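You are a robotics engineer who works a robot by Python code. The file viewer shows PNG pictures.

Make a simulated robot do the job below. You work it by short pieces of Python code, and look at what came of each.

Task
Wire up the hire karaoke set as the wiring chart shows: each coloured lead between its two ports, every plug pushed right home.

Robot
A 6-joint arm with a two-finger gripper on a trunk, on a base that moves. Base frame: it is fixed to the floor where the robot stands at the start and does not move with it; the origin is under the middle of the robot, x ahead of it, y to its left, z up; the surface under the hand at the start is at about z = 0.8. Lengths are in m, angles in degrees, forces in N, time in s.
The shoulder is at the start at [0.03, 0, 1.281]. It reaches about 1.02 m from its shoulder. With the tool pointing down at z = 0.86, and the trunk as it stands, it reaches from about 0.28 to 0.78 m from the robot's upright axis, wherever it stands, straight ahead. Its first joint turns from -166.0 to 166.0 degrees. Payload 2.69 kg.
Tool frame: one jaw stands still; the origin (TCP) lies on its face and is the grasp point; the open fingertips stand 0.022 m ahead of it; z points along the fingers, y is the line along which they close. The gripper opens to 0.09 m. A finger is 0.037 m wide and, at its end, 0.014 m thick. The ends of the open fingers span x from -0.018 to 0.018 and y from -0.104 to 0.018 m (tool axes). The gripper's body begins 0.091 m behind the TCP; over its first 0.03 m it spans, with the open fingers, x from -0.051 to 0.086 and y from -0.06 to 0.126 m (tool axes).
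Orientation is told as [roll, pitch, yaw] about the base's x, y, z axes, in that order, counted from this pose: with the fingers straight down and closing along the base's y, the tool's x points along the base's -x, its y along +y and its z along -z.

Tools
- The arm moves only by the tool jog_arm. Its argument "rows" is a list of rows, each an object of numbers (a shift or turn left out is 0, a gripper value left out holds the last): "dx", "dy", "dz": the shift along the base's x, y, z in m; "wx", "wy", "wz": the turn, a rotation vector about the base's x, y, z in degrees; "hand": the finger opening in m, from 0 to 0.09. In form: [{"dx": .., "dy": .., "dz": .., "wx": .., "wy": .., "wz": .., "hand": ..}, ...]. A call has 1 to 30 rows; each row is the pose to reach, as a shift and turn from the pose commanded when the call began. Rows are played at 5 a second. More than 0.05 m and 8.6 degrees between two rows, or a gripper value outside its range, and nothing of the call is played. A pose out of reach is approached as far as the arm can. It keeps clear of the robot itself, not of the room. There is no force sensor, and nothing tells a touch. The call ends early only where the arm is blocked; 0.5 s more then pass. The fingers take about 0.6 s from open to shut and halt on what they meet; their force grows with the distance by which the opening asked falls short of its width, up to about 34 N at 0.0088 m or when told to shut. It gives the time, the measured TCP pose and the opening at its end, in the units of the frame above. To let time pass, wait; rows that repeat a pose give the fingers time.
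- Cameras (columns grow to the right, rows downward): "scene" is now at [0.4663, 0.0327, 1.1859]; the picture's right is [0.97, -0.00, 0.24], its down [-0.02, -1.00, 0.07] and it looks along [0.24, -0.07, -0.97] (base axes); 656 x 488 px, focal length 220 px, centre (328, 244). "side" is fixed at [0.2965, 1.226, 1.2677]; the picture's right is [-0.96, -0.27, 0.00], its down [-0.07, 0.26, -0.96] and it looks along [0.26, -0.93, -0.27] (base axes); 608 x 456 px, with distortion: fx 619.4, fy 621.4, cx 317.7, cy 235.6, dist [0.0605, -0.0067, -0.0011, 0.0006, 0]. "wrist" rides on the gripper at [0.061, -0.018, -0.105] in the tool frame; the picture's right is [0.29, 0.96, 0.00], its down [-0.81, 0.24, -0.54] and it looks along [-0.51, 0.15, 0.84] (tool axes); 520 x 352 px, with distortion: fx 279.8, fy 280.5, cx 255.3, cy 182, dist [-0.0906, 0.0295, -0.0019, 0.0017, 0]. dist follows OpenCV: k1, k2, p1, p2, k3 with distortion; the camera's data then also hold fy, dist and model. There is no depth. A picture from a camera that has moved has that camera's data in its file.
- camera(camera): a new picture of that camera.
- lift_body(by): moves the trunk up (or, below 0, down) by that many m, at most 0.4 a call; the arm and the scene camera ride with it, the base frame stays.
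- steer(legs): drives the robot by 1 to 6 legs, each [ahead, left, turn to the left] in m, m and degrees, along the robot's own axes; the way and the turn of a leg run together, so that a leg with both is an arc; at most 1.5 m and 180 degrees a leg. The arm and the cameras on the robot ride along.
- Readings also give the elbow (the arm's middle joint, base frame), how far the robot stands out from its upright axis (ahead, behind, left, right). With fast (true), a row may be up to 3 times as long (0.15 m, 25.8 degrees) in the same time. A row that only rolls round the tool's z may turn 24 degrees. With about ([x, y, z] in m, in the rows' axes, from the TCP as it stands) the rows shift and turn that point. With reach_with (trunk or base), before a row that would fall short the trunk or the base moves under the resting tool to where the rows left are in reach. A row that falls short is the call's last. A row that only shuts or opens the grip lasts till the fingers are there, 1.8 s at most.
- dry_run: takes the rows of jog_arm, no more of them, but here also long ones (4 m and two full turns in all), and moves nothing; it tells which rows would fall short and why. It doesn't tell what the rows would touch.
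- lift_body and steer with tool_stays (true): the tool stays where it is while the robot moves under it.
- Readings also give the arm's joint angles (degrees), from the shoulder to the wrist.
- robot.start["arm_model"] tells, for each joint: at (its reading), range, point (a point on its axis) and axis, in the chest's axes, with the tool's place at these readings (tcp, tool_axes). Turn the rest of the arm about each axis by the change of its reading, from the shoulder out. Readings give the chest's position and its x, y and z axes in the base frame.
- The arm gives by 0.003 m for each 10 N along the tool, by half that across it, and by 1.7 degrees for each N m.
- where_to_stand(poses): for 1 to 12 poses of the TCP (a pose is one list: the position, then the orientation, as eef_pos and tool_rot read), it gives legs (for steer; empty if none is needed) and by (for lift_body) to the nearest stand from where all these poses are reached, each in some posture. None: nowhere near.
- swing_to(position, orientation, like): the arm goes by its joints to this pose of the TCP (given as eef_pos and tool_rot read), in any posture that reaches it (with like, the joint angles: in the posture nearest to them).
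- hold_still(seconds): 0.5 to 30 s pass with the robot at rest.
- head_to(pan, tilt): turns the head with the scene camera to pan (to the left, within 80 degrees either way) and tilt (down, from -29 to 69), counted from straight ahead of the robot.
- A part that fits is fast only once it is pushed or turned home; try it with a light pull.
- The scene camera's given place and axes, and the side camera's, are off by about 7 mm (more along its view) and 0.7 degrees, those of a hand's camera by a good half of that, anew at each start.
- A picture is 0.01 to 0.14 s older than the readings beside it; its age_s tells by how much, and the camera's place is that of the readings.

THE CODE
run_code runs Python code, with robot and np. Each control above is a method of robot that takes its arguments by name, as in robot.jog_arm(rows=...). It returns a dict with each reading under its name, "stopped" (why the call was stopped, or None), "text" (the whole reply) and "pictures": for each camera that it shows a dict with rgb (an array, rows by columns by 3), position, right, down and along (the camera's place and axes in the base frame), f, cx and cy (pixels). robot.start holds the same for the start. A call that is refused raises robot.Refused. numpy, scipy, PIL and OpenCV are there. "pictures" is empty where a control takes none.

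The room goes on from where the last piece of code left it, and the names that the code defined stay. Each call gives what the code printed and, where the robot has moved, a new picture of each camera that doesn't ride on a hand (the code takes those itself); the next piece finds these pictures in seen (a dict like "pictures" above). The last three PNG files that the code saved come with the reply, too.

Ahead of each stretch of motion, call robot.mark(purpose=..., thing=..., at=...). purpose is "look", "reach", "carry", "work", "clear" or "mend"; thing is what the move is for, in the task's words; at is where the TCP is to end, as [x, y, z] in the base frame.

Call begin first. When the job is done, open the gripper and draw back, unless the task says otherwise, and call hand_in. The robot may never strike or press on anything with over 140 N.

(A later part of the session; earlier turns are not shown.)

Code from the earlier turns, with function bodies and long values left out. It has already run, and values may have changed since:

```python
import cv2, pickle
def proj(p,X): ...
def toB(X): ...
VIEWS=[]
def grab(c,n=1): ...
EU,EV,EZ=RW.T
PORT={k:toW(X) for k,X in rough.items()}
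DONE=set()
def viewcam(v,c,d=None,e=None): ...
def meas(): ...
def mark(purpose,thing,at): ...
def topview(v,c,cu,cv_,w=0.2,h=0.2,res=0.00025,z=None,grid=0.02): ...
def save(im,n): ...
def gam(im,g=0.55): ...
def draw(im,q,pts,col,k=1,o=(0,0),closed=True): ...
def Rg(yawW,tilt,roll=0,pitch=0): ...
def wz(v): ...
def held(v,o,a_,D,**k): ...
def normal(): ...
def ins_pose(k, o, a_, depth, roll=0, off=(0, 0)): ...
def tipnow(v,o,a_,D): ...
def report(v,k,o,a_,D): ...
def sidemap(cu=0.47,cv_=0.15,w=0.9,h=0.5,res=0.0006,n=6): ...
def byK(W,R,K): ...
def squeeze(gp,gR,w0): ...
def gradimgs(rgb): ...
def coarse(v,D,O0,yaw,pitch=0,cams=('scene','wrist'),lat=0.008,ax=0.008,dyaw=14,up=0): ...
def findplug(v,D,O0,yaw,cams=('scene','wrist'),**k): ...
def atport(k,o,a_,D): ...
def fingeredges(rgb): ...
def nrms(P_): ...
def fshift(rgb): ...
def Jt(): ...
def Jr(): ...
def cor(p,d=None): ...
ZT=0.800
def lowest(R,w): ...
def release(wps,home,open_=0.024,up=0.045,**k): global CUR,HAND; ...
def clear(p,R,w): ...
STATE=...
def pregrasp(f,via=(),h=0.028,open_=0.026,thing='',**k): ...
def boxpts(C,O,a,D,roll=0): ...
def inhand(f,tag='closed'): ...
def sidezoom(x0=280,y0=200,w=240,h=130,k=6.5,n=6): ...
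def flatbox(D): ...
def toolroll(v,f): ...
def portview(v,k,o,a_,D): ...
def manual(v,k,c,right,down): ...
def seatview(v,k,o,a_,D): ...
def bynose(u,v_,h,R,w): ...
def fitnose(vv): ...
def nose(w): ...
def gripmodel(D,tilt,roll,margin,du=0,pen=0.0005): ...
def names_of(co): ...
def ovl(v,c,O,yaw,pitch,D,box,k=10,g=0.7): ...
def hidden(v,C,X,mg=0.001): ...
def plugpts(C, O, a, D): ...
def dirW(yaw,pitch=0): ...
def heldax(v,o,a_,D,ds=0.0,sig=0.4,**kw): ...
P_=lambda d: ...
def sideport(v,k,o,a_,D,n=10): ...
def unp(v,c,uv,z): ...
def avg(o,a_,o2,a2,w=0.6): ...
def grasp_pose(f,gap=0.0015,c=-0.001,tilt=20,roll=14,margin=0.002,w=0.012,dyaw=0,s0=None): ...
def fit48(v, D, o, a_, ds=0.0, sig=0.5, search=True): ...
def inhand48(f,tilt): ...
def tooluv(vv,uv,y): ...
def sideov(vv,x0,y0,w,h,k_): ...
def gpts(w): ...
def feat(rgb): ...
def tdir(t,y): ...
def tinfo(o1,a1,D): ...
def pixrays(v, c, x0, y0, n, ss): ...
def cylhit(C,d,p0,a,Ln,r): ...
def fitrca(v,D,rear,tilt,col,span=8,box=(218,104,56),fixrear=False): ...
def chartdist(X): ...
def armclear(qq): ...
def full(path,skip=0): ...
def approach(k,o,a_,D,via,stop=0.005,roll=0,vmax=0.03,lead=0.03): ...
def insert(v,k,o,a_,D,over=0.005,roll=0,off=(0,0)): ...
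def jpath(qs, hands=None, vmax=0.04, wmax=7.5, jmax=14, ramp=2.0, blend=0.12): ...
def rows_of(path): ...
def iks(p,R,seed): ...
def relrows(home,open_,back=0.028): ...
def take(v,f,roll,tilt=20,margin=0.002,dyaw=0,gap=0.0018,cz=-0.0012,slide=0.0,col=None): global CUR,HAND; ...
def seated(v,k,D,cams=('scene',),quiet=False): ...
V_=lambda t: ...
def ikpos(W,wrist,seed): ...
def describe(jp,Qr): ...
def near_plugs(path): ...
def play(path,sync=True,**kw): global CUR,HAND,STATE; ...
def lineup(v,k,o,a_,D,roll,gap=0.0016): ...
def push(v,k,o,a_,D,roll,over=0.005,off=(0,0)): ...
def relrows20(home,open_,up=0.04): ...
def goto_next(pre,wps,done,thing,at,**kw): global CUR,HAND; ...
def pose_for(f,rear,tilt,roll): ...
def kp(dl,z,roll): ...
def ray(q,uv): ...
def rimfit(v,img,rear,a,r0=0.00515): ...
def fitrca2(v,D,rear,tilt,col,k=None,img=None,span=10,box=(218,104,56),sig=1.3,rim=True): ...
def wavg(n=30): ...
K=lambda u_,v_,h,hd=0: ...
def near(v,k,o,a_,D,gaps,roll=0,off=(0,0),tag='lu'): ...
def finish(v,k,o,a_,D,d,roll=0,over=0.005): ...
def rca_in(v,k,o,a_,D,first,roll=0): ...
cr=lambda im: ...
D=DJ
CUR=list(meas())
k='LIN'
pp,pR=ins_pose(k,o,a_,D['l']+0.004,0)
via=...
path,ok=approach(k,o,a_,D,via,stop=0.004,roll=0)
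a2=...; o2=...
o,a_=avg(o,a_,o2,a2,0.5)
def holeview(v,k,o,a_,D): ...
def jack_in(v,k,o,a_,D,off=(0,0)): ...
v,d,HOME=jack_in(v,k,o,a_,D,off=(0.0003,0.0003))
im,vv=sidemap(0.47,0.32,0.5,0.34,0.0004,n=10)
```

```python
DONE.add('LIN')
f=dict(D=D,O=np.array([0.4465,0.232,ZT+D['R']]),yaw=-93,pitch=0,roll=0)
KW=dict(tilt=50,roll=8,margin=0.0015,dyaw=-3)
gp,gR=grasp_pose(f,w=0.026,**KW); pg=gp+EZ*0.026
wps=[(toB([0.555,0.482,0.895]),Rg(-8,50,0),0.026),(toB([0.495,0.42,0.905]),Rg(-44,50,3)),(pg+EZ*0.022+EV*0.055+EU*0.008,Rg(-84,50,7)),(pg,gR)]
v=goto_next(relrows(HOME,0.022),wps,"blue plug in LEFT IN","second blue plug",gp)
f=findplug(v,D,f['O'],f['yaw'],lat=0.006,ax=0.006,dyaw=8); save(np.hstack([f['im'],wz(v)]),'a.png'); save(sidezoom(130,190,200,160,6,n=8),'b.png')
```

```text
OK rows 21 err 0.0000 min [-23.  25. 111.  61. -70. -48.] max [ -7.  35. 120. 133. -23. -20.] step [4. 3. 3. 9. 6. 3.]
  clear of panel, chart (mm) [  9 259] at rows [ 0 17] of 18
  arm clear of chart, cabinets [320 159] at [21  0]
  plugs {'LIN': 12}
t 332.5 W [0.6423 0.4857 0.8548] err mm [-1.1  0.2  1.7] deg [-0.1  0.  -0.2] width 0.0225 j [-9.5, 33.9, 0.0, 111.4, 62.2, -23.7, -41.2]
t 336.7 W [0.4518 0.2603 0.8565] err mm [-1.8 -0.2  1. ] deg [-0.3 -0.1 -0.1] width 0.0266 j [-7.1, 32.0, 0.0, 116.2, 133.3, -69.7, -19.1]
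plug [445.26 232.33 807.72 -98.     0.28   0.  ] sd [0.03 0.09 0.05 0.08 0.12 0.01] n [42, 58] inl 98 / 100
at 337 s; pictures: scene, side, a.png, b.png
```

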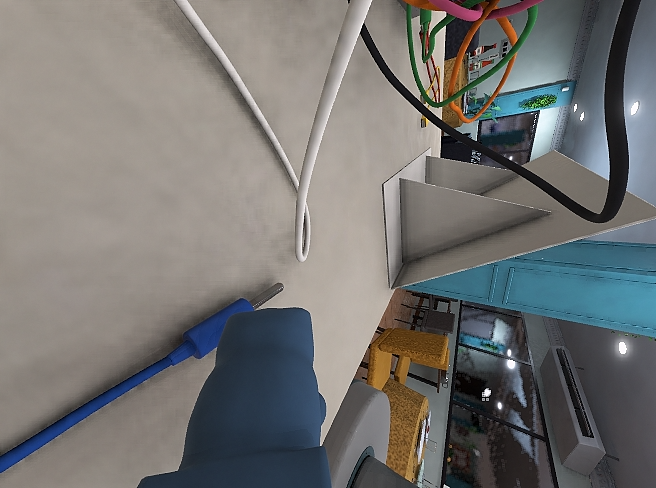

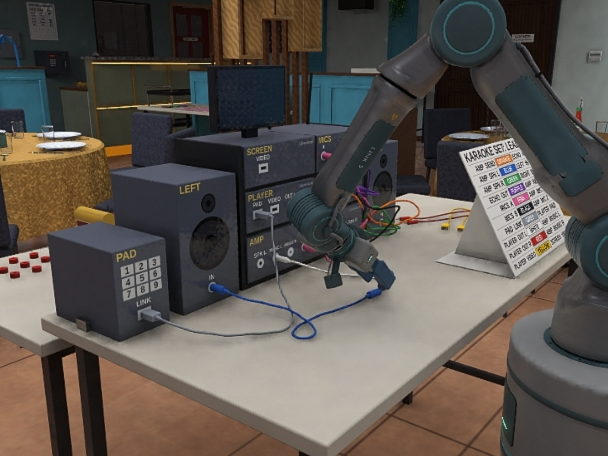

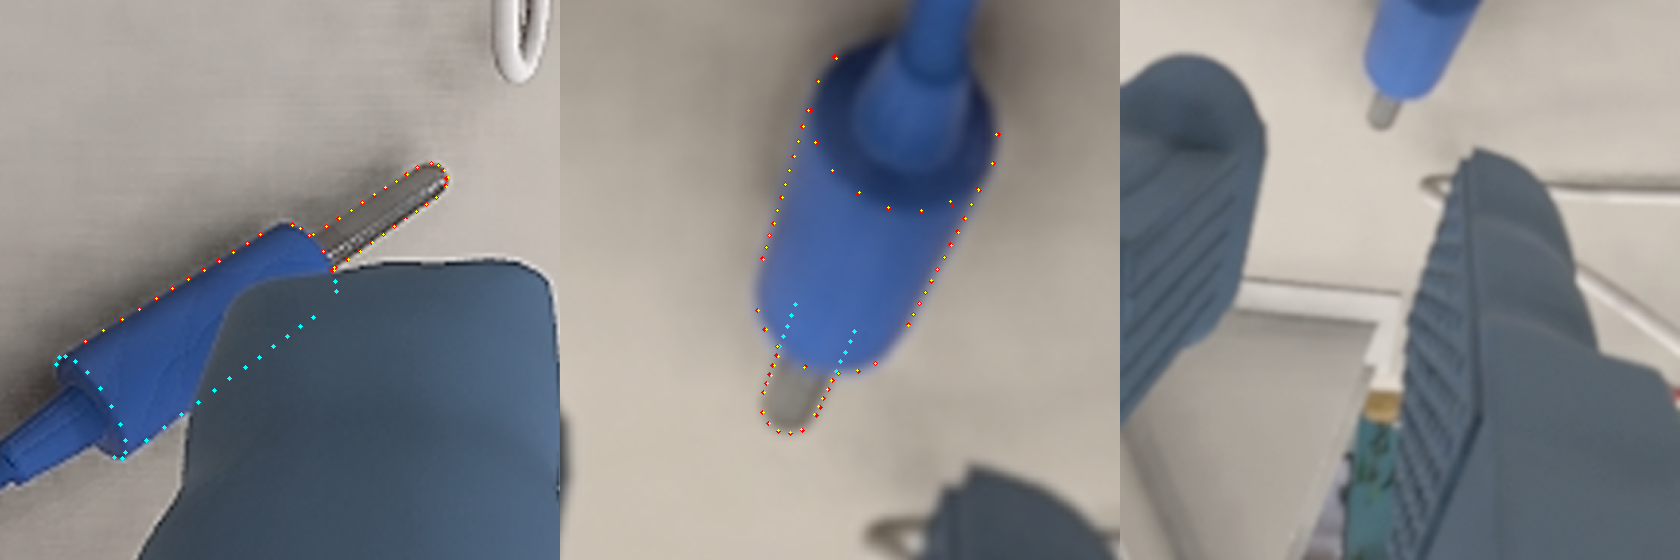

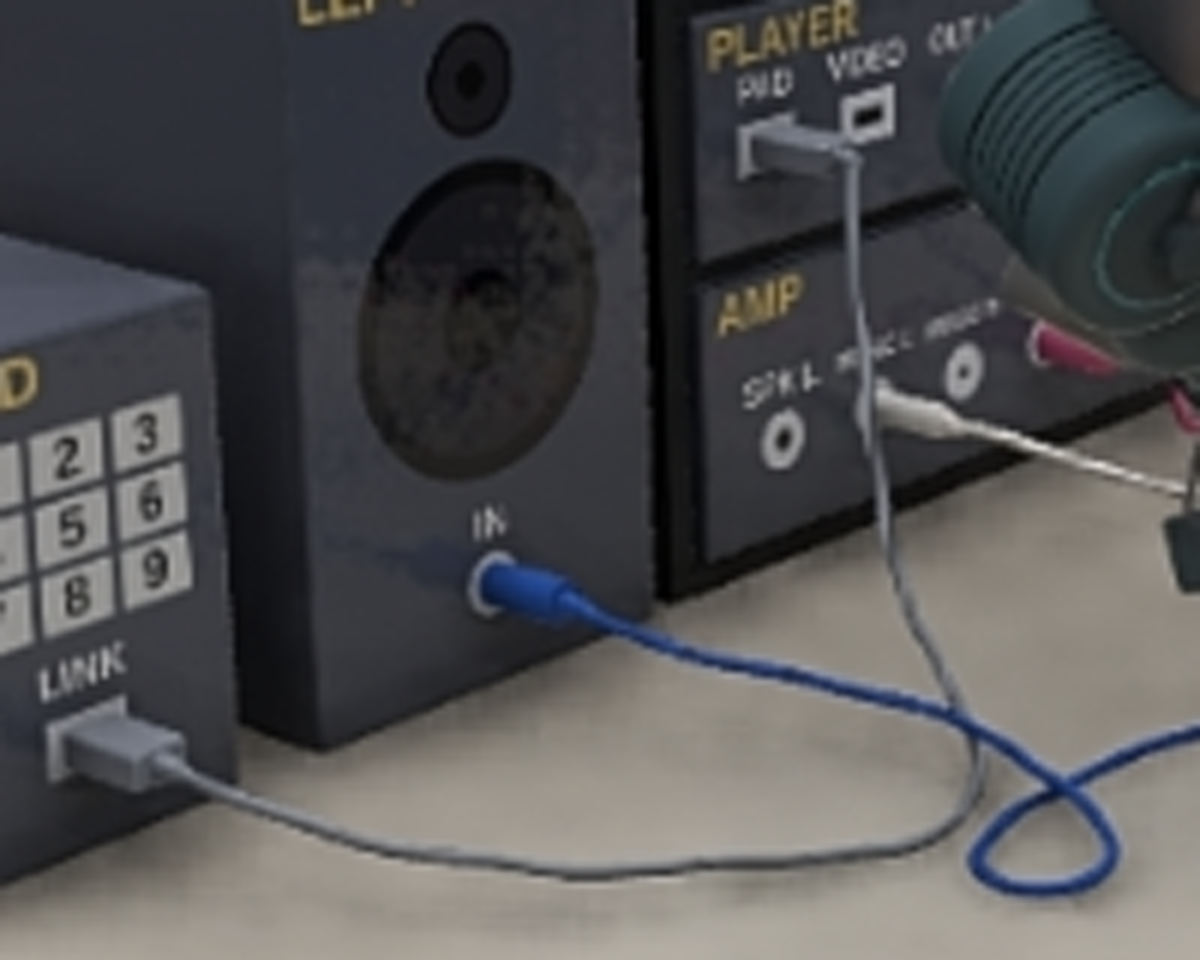

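```python
v,f2,o,a_=take(v,f,8,tilt=50,margin=0.0015,dyaw=-3,gap=0.0016); CUR=list(meas())
```

```text
clear of panel, chart (mm) [ 84 258] at rows [1 0] of 3
t 337.7 W [0.4533 0.2595 0.8297] err mm [-1.5 -0.6 -1. ] deg [0.  0.  0.1] width 0.0205 j [-5.9, 36.2, 0.0, 113.5, 135.8, -69.7, -16.6]
t 339.5 W [0.4554 0.2602 0.8252] err mm [ 1.2  0.  -0.2] deg [-0.1  0.2  0. ] width 0.0119 j [-5.9, 36.9, 0.0, 113.1, 135.8, -69.7, -16.6]
plug [ 444.22  232.37  807.45 -105.13    0.69    0.  ] sd [0.08 0.19 0.07 0.16 0.12 0.01] n [14, 33] inl 41 / 47
 in tool [-5.4 -8.3 33.7] tilt 48.9 yaw -4.0 tip [-25.1 -10.4  56.3] rear [15.3 -6.1 10.1]
at 340 s; pictures: scene, side, a.png
```

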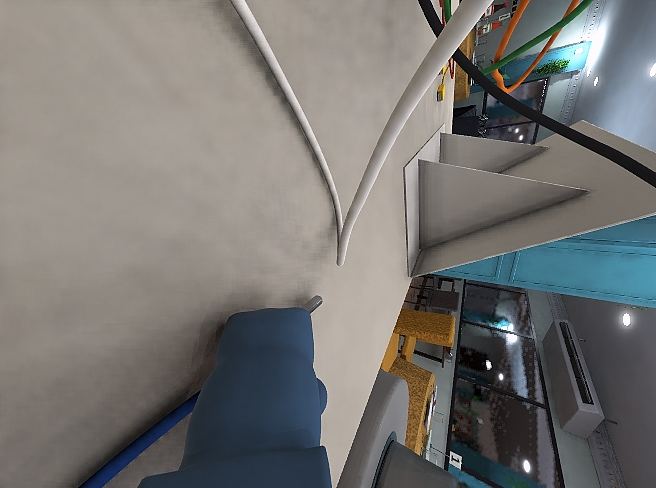

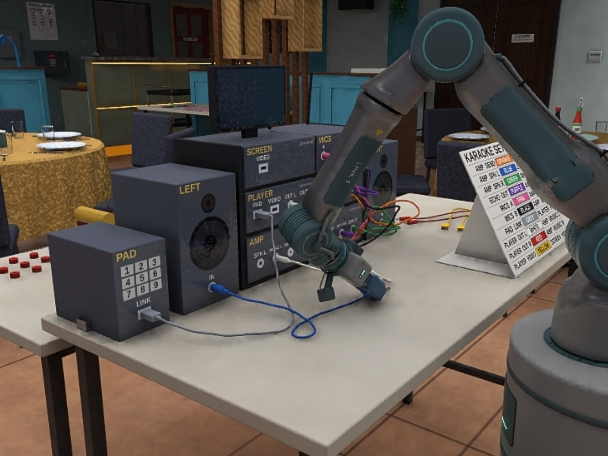

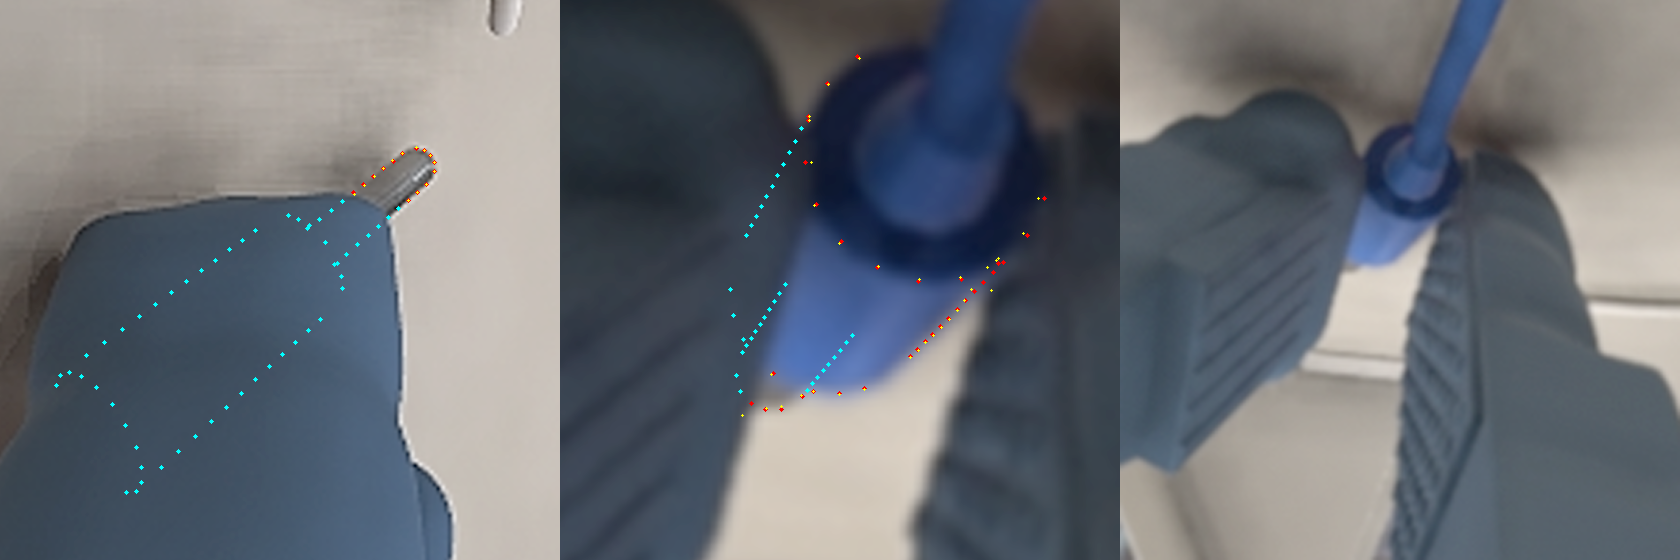

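```python
k='SPKL'; pp,pR=ins_pose(k,o,a_,D['l']+0.003,0)
via=[(CUR[0]+EZ*0.03+EV*0.008+EU*0.002,CUR[1]),(toB([0.485,0.315,0.885]),Rg(-60,50,4)),(toB([0.545,0.338,0.875]),Rg(-10,49.5,0))]
path,ok=approach(k,o,a_,D,via,stop=0.003,roll=0); near_plugs(path)
if ok:
    mark("carry","second blue plug to AMP SPK L",pp)
    play(path); v=atport(k,o,a_,D); f2,o2,a2=held(v,o,a_,D,rngs=(0.0015,0.001,0.001)); report(v,k,o2,a2,D)
    save(np.hstack([f2['im'],wz(v)]),'a.png'); save(holeview(v,k,o2,a2,D),'b.png')
```

```text
OK rows 22 err 0.0000 min [-14.  20. 112.  24. -72. -35.] max [  6.  37. 134. 136. -22. -14.] step [ 4.  2.  3. 16.  4.  7.]
  clear of panel, chart (mm) [ 35 260] at rows [20  0] of 22
  arm clear of chart, cabinets [293 153] at [20  1]
  plugs {'MUSL': 39}
t 344.1 W [0.6143 0.344  0.8663] err mm [0.6 0.7 0.4] deg [ 0.4  0.2 -0.5] width 0.0119 j [5.6, 24.9, 0.0, 126.1, 25.0, -21.1, -15.2]
  rings [('scene', 'SPKL'), ('scene', 'PVID'), ('wrist', 'MUSR'), ('wrist', 'PVID')]
  tip-port mm u -2.7 v -0.6 z 0.6 | shoulder gap 32.7 | yaw -0.4 pitch -0.2
plug [643.6  336.7  848.46  -0.71   0.12   0.  ] sd [0.21 0.06 0.08 0.19 0.16 0.01] n [12, 34] inl 41 / 46
 in tool [-5.4 -8.7 33.7] tilt 48.5 yaw -4.7 tip [-25.2 -11.2  56.1] rear [15.4 -6.1 10.1]
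  tip-port mm u -2.7 v -1.4 z 0.8 | shoulder gap 32.7 | yaw -1.1 pitch 0.1
at 344 s; pictures: scene, side, a.png, b.png
```

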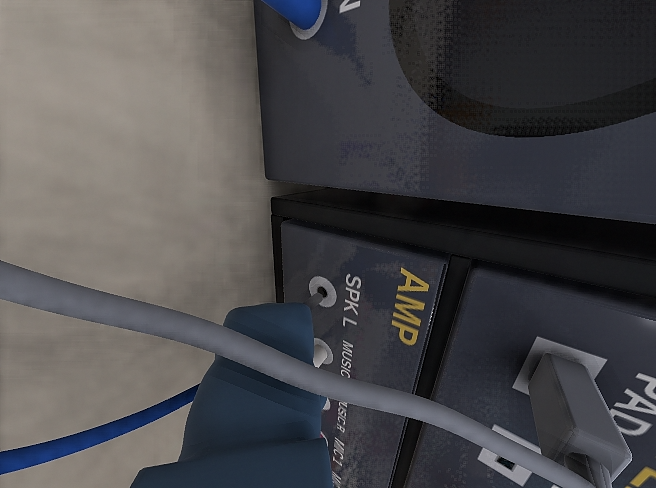

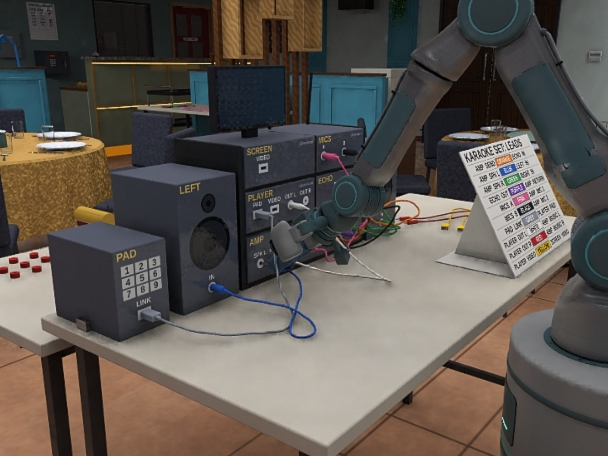

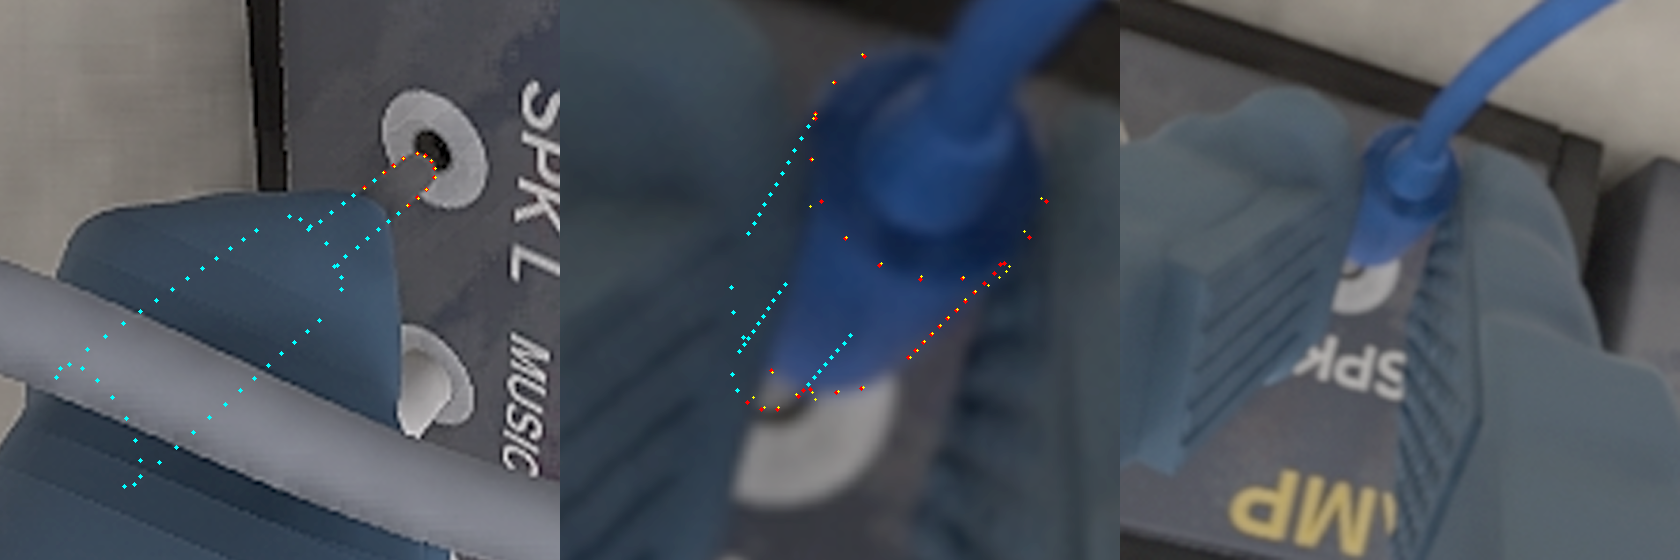

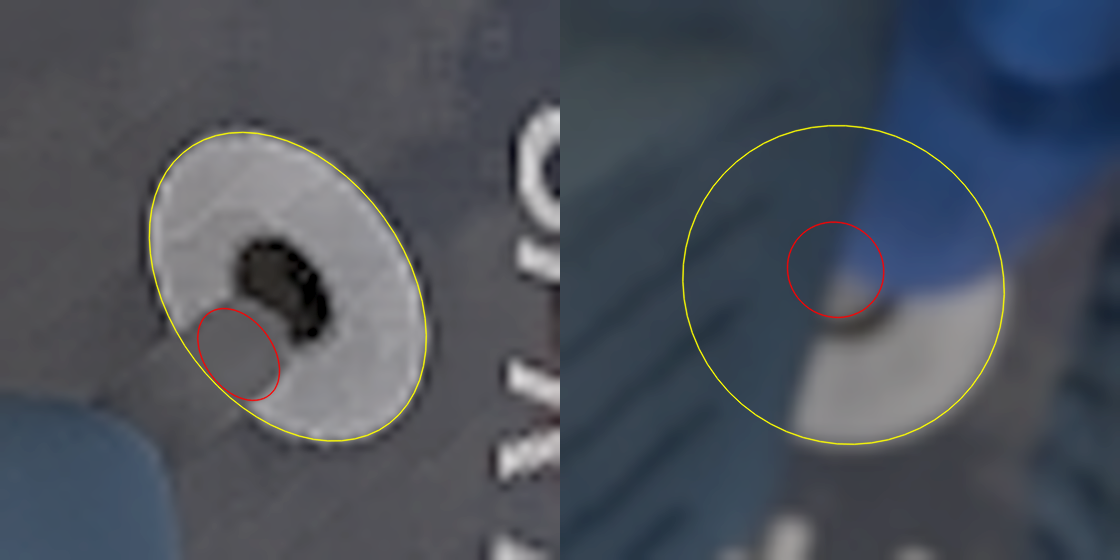

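```python
o,a_=avg(o,a_,o2,a2,0.8)
mark("work","second blue plug into AMP SPK L",ins_pose(k,o,a_,0)[0])
v,d=near(v,k,o,a_,D,[0.0018,0.001]); save(holeview(v,k,o,a_,D),'b.png')
if max(abs(d[1]),abs(d[2]))<1.1: v,d,HOME=jack_in(v,k,o,a_,D,off=(0.0001,0.0002))
```

```text
t 344.8 W [0.6158 0.3436 0.867 ] err mm [0.1 0.3 1. ] deg [-0.2  0.2  0.4] width 0.0119 j [5.9, 25.0, 0.0, 125.9, 23.0, -20.6, -14.8]
  tip-port mm u -1.3 v 0.3 z 0.9 | shoulder gap 31.3 | yaw 0.3 pitch -0.1
t 345.7 W [0.6213 0.3437 0.8658] err mm [ 0.5  0.2 -0.4] deg [-0.2  0.2  0. ] width 0.0119 j [6.0, 25.6, 0.0, 124.9, 24.0, -20.3, -15.6]
  tip-port mm u 4.4 v -0.2 z 0.1 | shoulder gap 25.6 | yaw -0.1 pitch -0.1
t 347.4 W [0.6467 0.3442 0.8644] err mm [-5.1  0.6 -1.6] deg [ 0.3  0.8 -0.2] width 0.0119 j [7.0, 28.1, 0.0, 119.9, 25.0, -16.9, -17.1]
  tip-port mm u 29.8 v 0.2 z -1.8 | shoulder gap 0.2 | yaw -0.2 pitch -0.8
at 347 s; pictures: scene, side, b.png, a.png
```

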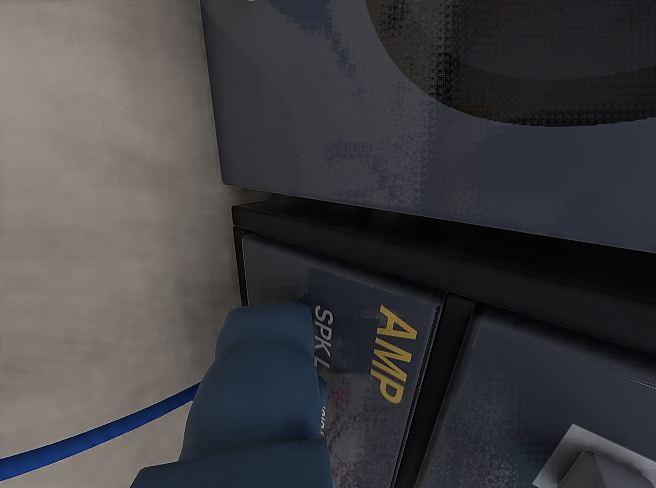

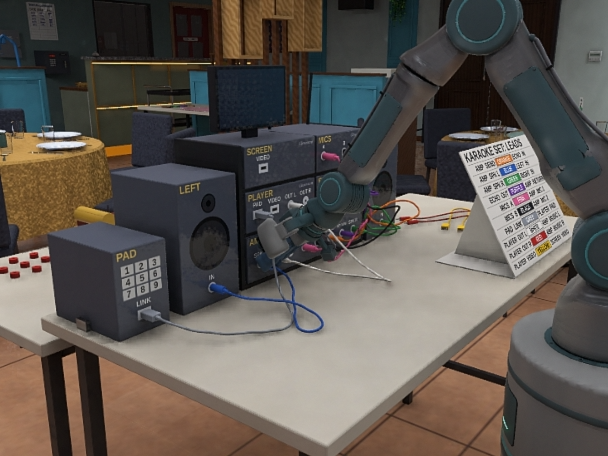

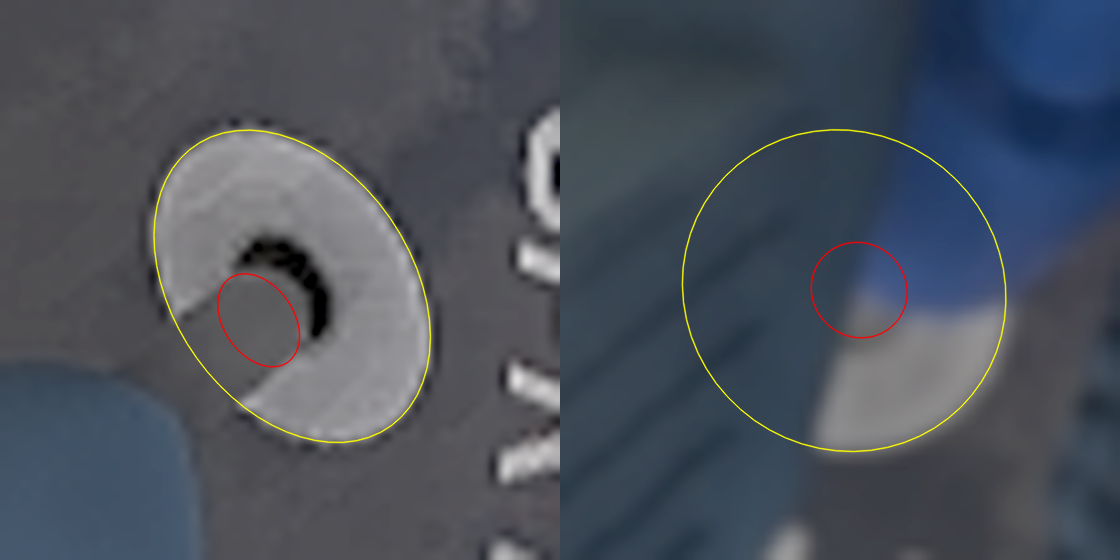

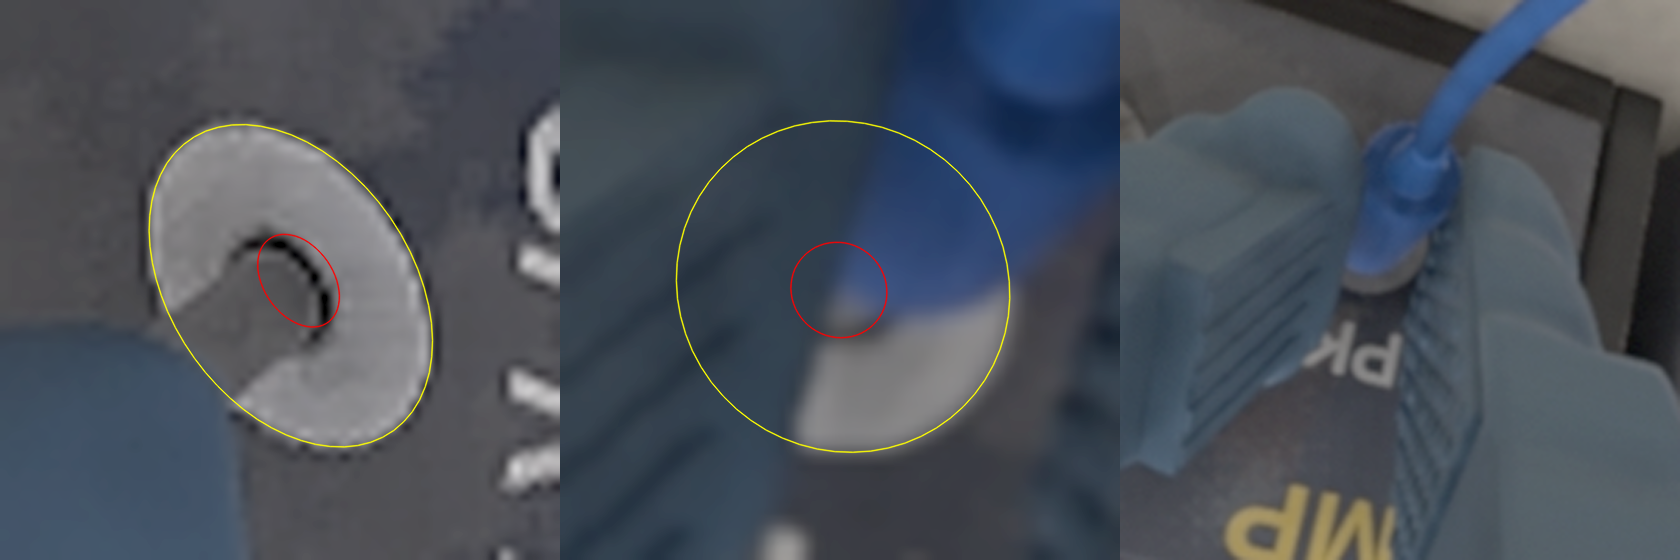

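```python
DONE.add('SPKL')
P0=toB([0.62,-0.42,ZT+0.005]); cand=[]
for i,x in enumerate(VIEWS):
    for c in('scene','wrist'):
        if c not in x['pics']: continue
        q=viewcam(x,c); dd=P0-q['position']
        if dd@q['along']<=0.05: continue
        uv=proj(q,P0)[0]; H,W=x['pics'][c]['rgb'].shape[:2]
        if 20<uv[0]<W-20 and 20<uv[1]<H-20: cand.append((round(float(-dd[2]/np.linalg.norm(dd)**2*q['f'])),i,x['tag'],c,uv.round()))
cand.sort(key=lambda t:-t[0]); print(cand[:14])
ims=[topview(VIEWS[i],c,0.58,-0.42,0.5,0.44,0.0006,grid=0.05) for _,i,_,c,_ in cand[:6]]
save(np.hstack(ims[:2]),'a.png'); save(np.hstack(ims[2:4]),'b.png'); save(np.hstack(ims[4:6]),'c.png')
print(STATE['text'])
```

```text
[(181, 79, 'atMB', 'scene', array([224., 432.])), (180, 80, 'inMB', 'scene', array([208., 440.])), (180, 81, 'now', 'scene', array([208., 440.])), (180, 82, 'now', 'scene', array([208., 440.])), (156, 1, 'head', 'scene', array([295., 398.])), (156, 2, 'low', 'scene', array([296., 398.])), (145, 87, 'atMA', 'scene', array([253., 440.])), (145, 88, 'inMA', 'scene', array([240., 447.])), (131, 85, 'mid', 'scene', array([289., 446.])), (131, 86, 'mid', 'scene', array([289., 446.])), (130, 83, 'pre', 'wrist', array([355., 261.])), (122, 65, 'g2pre', 'scene', array([254., 432.])), (103, 84, 'closed', 'wrist', array([369., 277.])), (66, 66, 'g2pre', 'wrist', array([327., 314.]))]
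clock: 347.4
eef_pos: [0.728, 0.082, 0.8644]
tool_rot: [0.5, -47.8, -17.2]
width: 0.0119
joint angles: [7.0, 28.1, 0.0, 119.9, 25.0, -16.9, -17.1]
elbow: [0.3259, 0.1596, 1.3198]
joints allow a turn about the tool's z of: [190.0, -150.0]
trunk travel left (down, up): [-0.052, 0.488]
robot x, y, heading: [0.0755, 0.183, 0.0]
stands out: [0.682, 0.27, 0.27, 0.27]
chest position: [0.0751, 0.1878, 0.9824]
chest axes: [[1.0, 0.0014, -0.0013], [-0.0014, 1.0, -0.0001], [0.0013, 0.0001, 1.0]]
head pan, tilt: [-8.0, 23.9]
at 347 s; pictures: a.png, b.png, c.png
```

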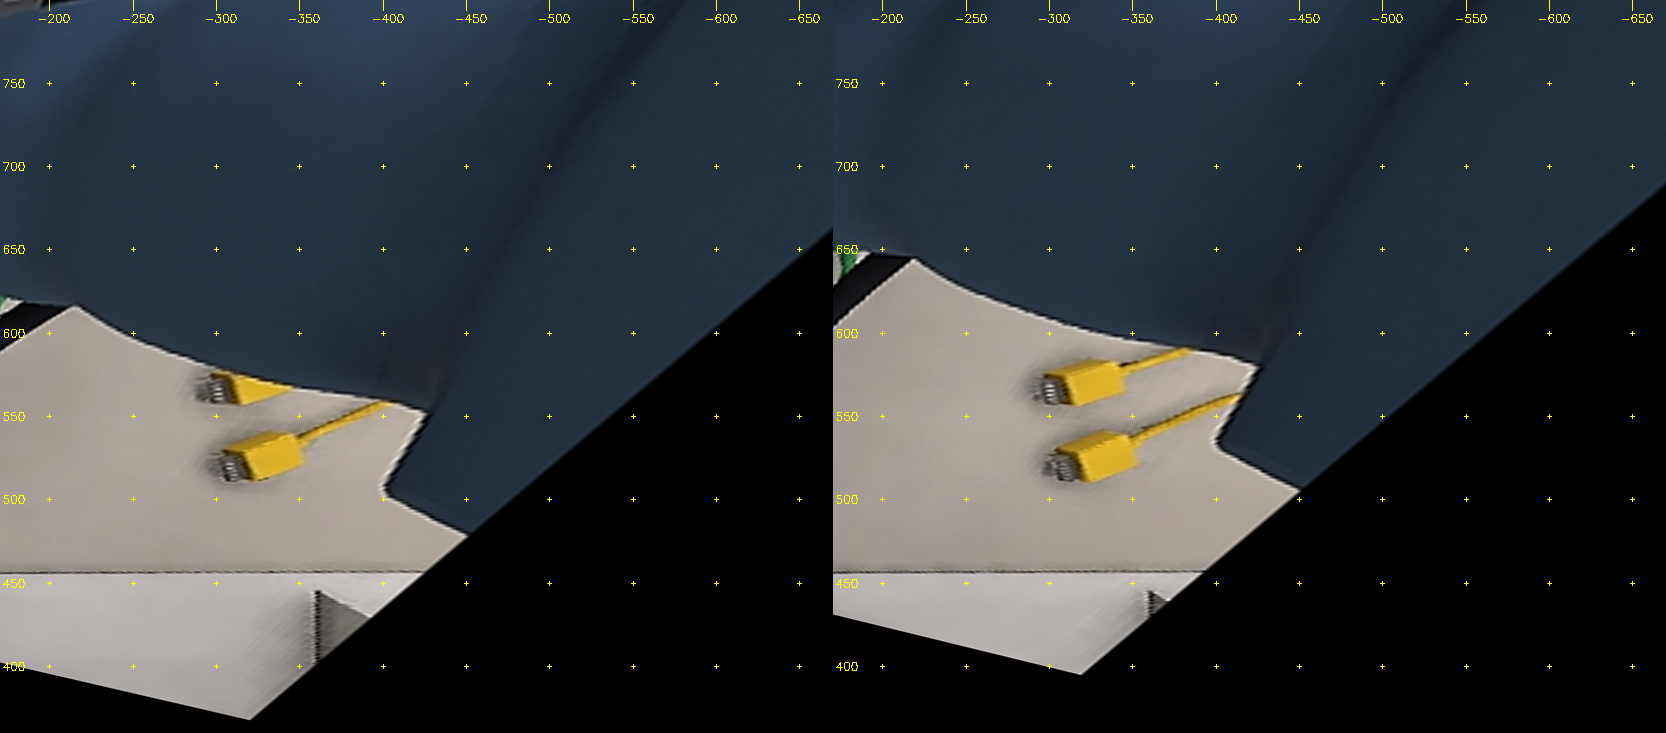

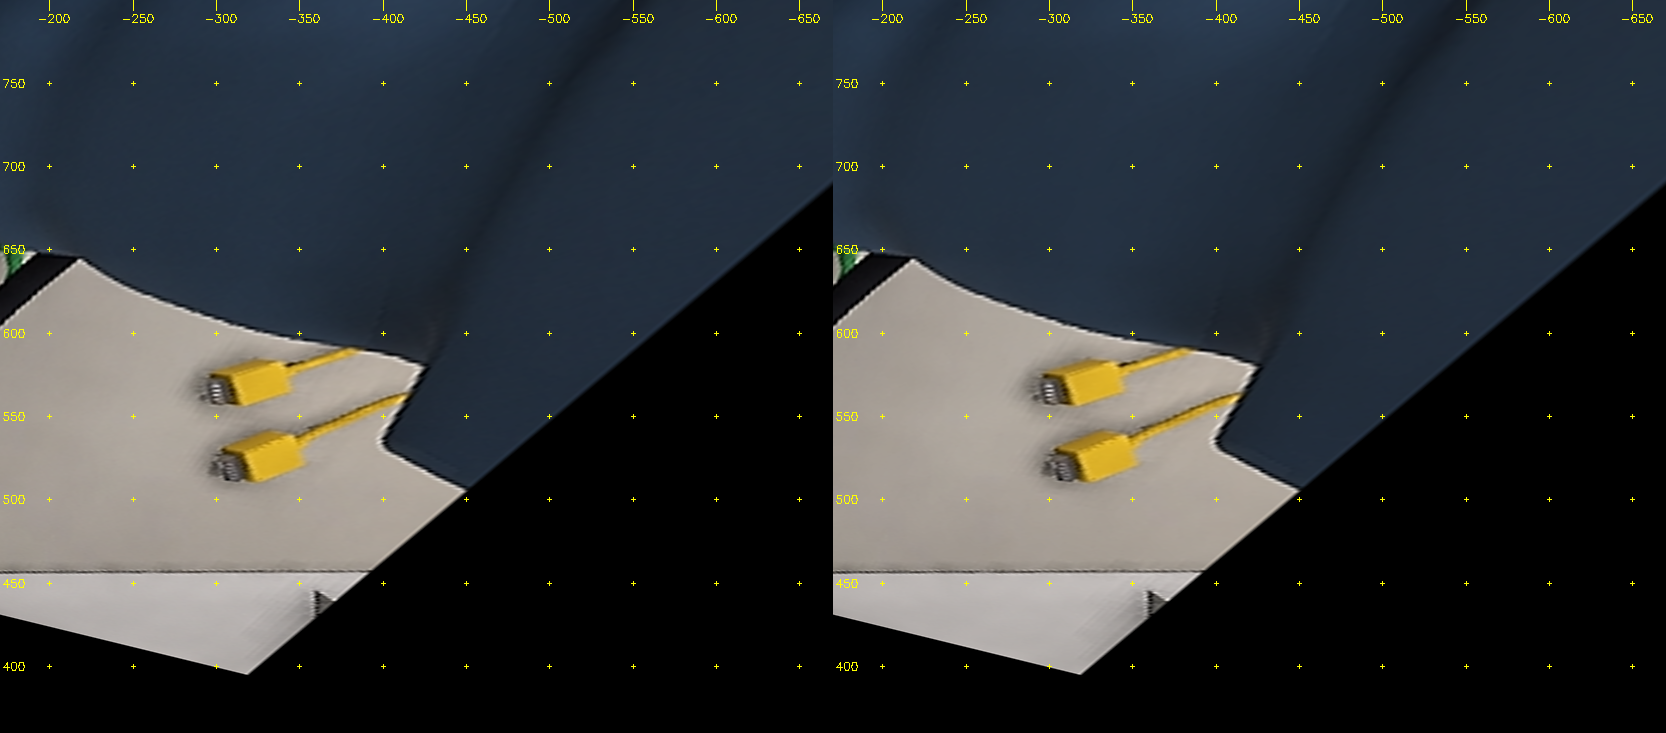

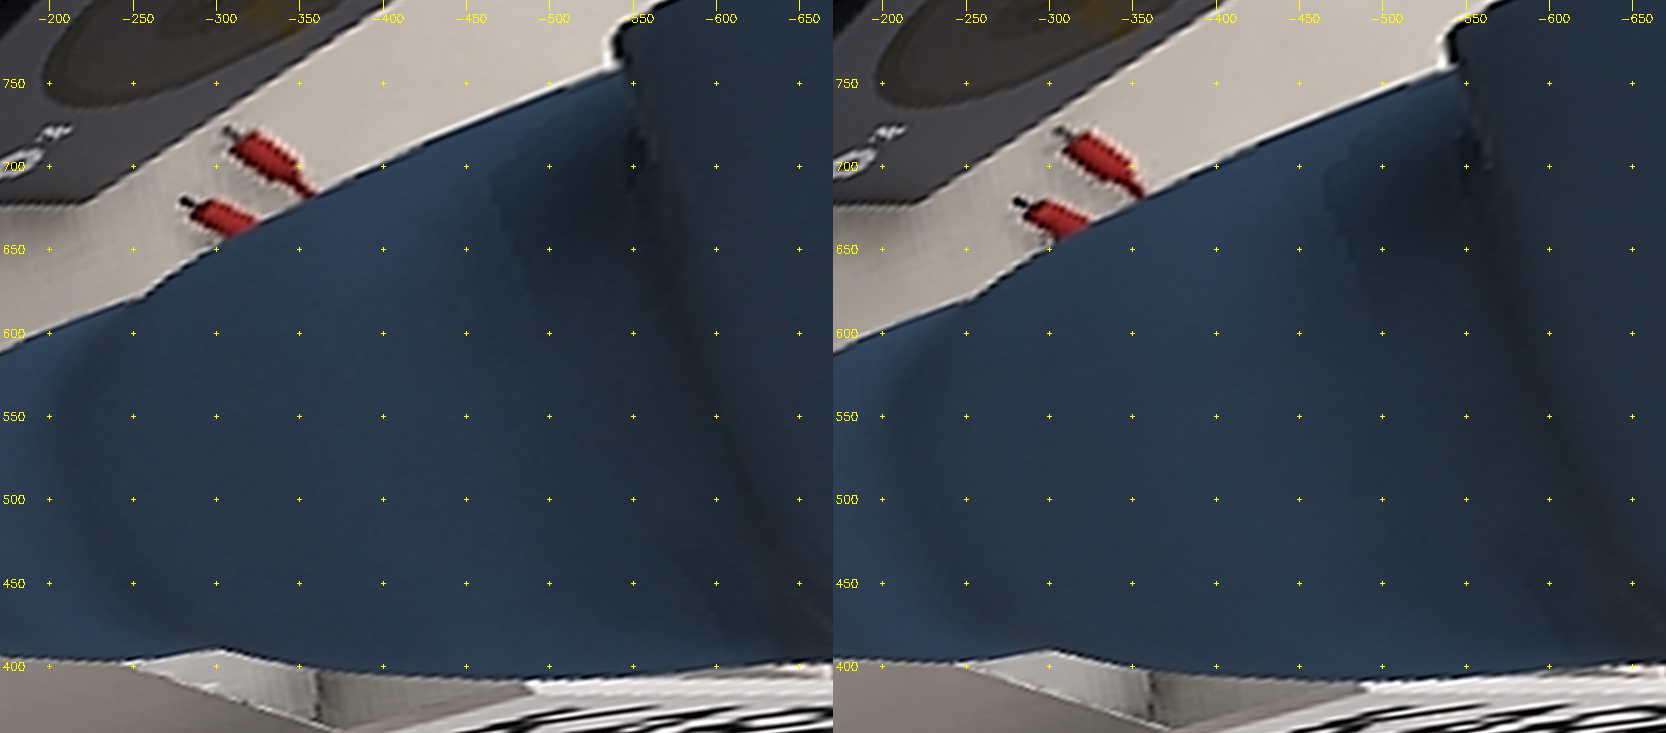

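```python
def score(x,c):
    q=viewcam(x,c); dd=P0-q['position']
    if dd@q['along']<=0.02: return 0
    im=topview(x,c,0.58,-0.47,0.3,0.36,0.002,grid=0).astype(int); r,g,b=im[...,0],im[...,1],im[...,2]
    return int(((r>b+60)&(r>g-10)&((g>b+50)|(r>g+50))).sum())
P0=toB([0.58,-0.47,ZT]); L_=[]
for i,x in enumerate(VIEWS):
    for c in('scene','wrist'):
        if c in x['pics']:
            s=score(x,c)
            if s>100: L_.append((s,i,x['tag'],c))
L_.sort(reverse=True); print(L_[:30])
ims=[topview(VIEWS[i],c,0.58,-0.45,0.44,0.44,0.0008,grid=0.05) for _,i,_,c in L_[:12]]
save(np.vstack([np.hstack(ims[:3]),np.hstack(ims[3:6])]),'a.png')
if len(ims)>=12: save(np.vstack([np.hstack(ims[6:9]),np.hstack(ims[9:12])]),'b.png')
save(sidezoom(385,190,100,55,15,n=20),'c.png')
```

```text
[(3518, 71, 'pre', 'scene'), (2146, 113, 'closed', 'wrist'), (1852, 72, 'closed', 'wrist'), (1645, 118, 'pre', 'scene'), (1449, 112, 'pre', 'scene'), (1376, 113, 'closed', 'scene'), (1125, 119, 'closed', 'scene'), (1040, 71, 'pre', 'wrist'), (996, 112, 'pre', 'wrist'), (851, 119, 'closed', 'wrist'), (720, 84, 'closed', 'wrist'), (672, 67, 'closed', 'wrist'), (659, 72, 'closed', 'scene'), (519, 80, 'inMB', 'scene'), (513, 82, 'now', 'scene'), (513, 81, 'now', 'scene'), (484, 83, 'pre', 'scene'), (351, 79, 'atMB', 'scene'), (323, 66, 'g2pre', 'scene'), (296, 47, 'pre', 'wrist'), (291, 118, 'pre', 'wrist'), (285, 84, 'closed', 'scene'), (277, 46, 'relSEND', 'scene'), (272, 83, 'pre', 'wrist'), (272, 10, 'g1port', 'scene'), (219, 11, 'g1mouth', 'scene'), (207, 64, 'inEOUT', 'scene'), (199, 48, 'closed', 'wrist'), (184, 63, 'atEOUT', 'scene'), (149, 2, 'low', 'scene')]
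at 347 s; pictures: a.png, b.png, c.png
```

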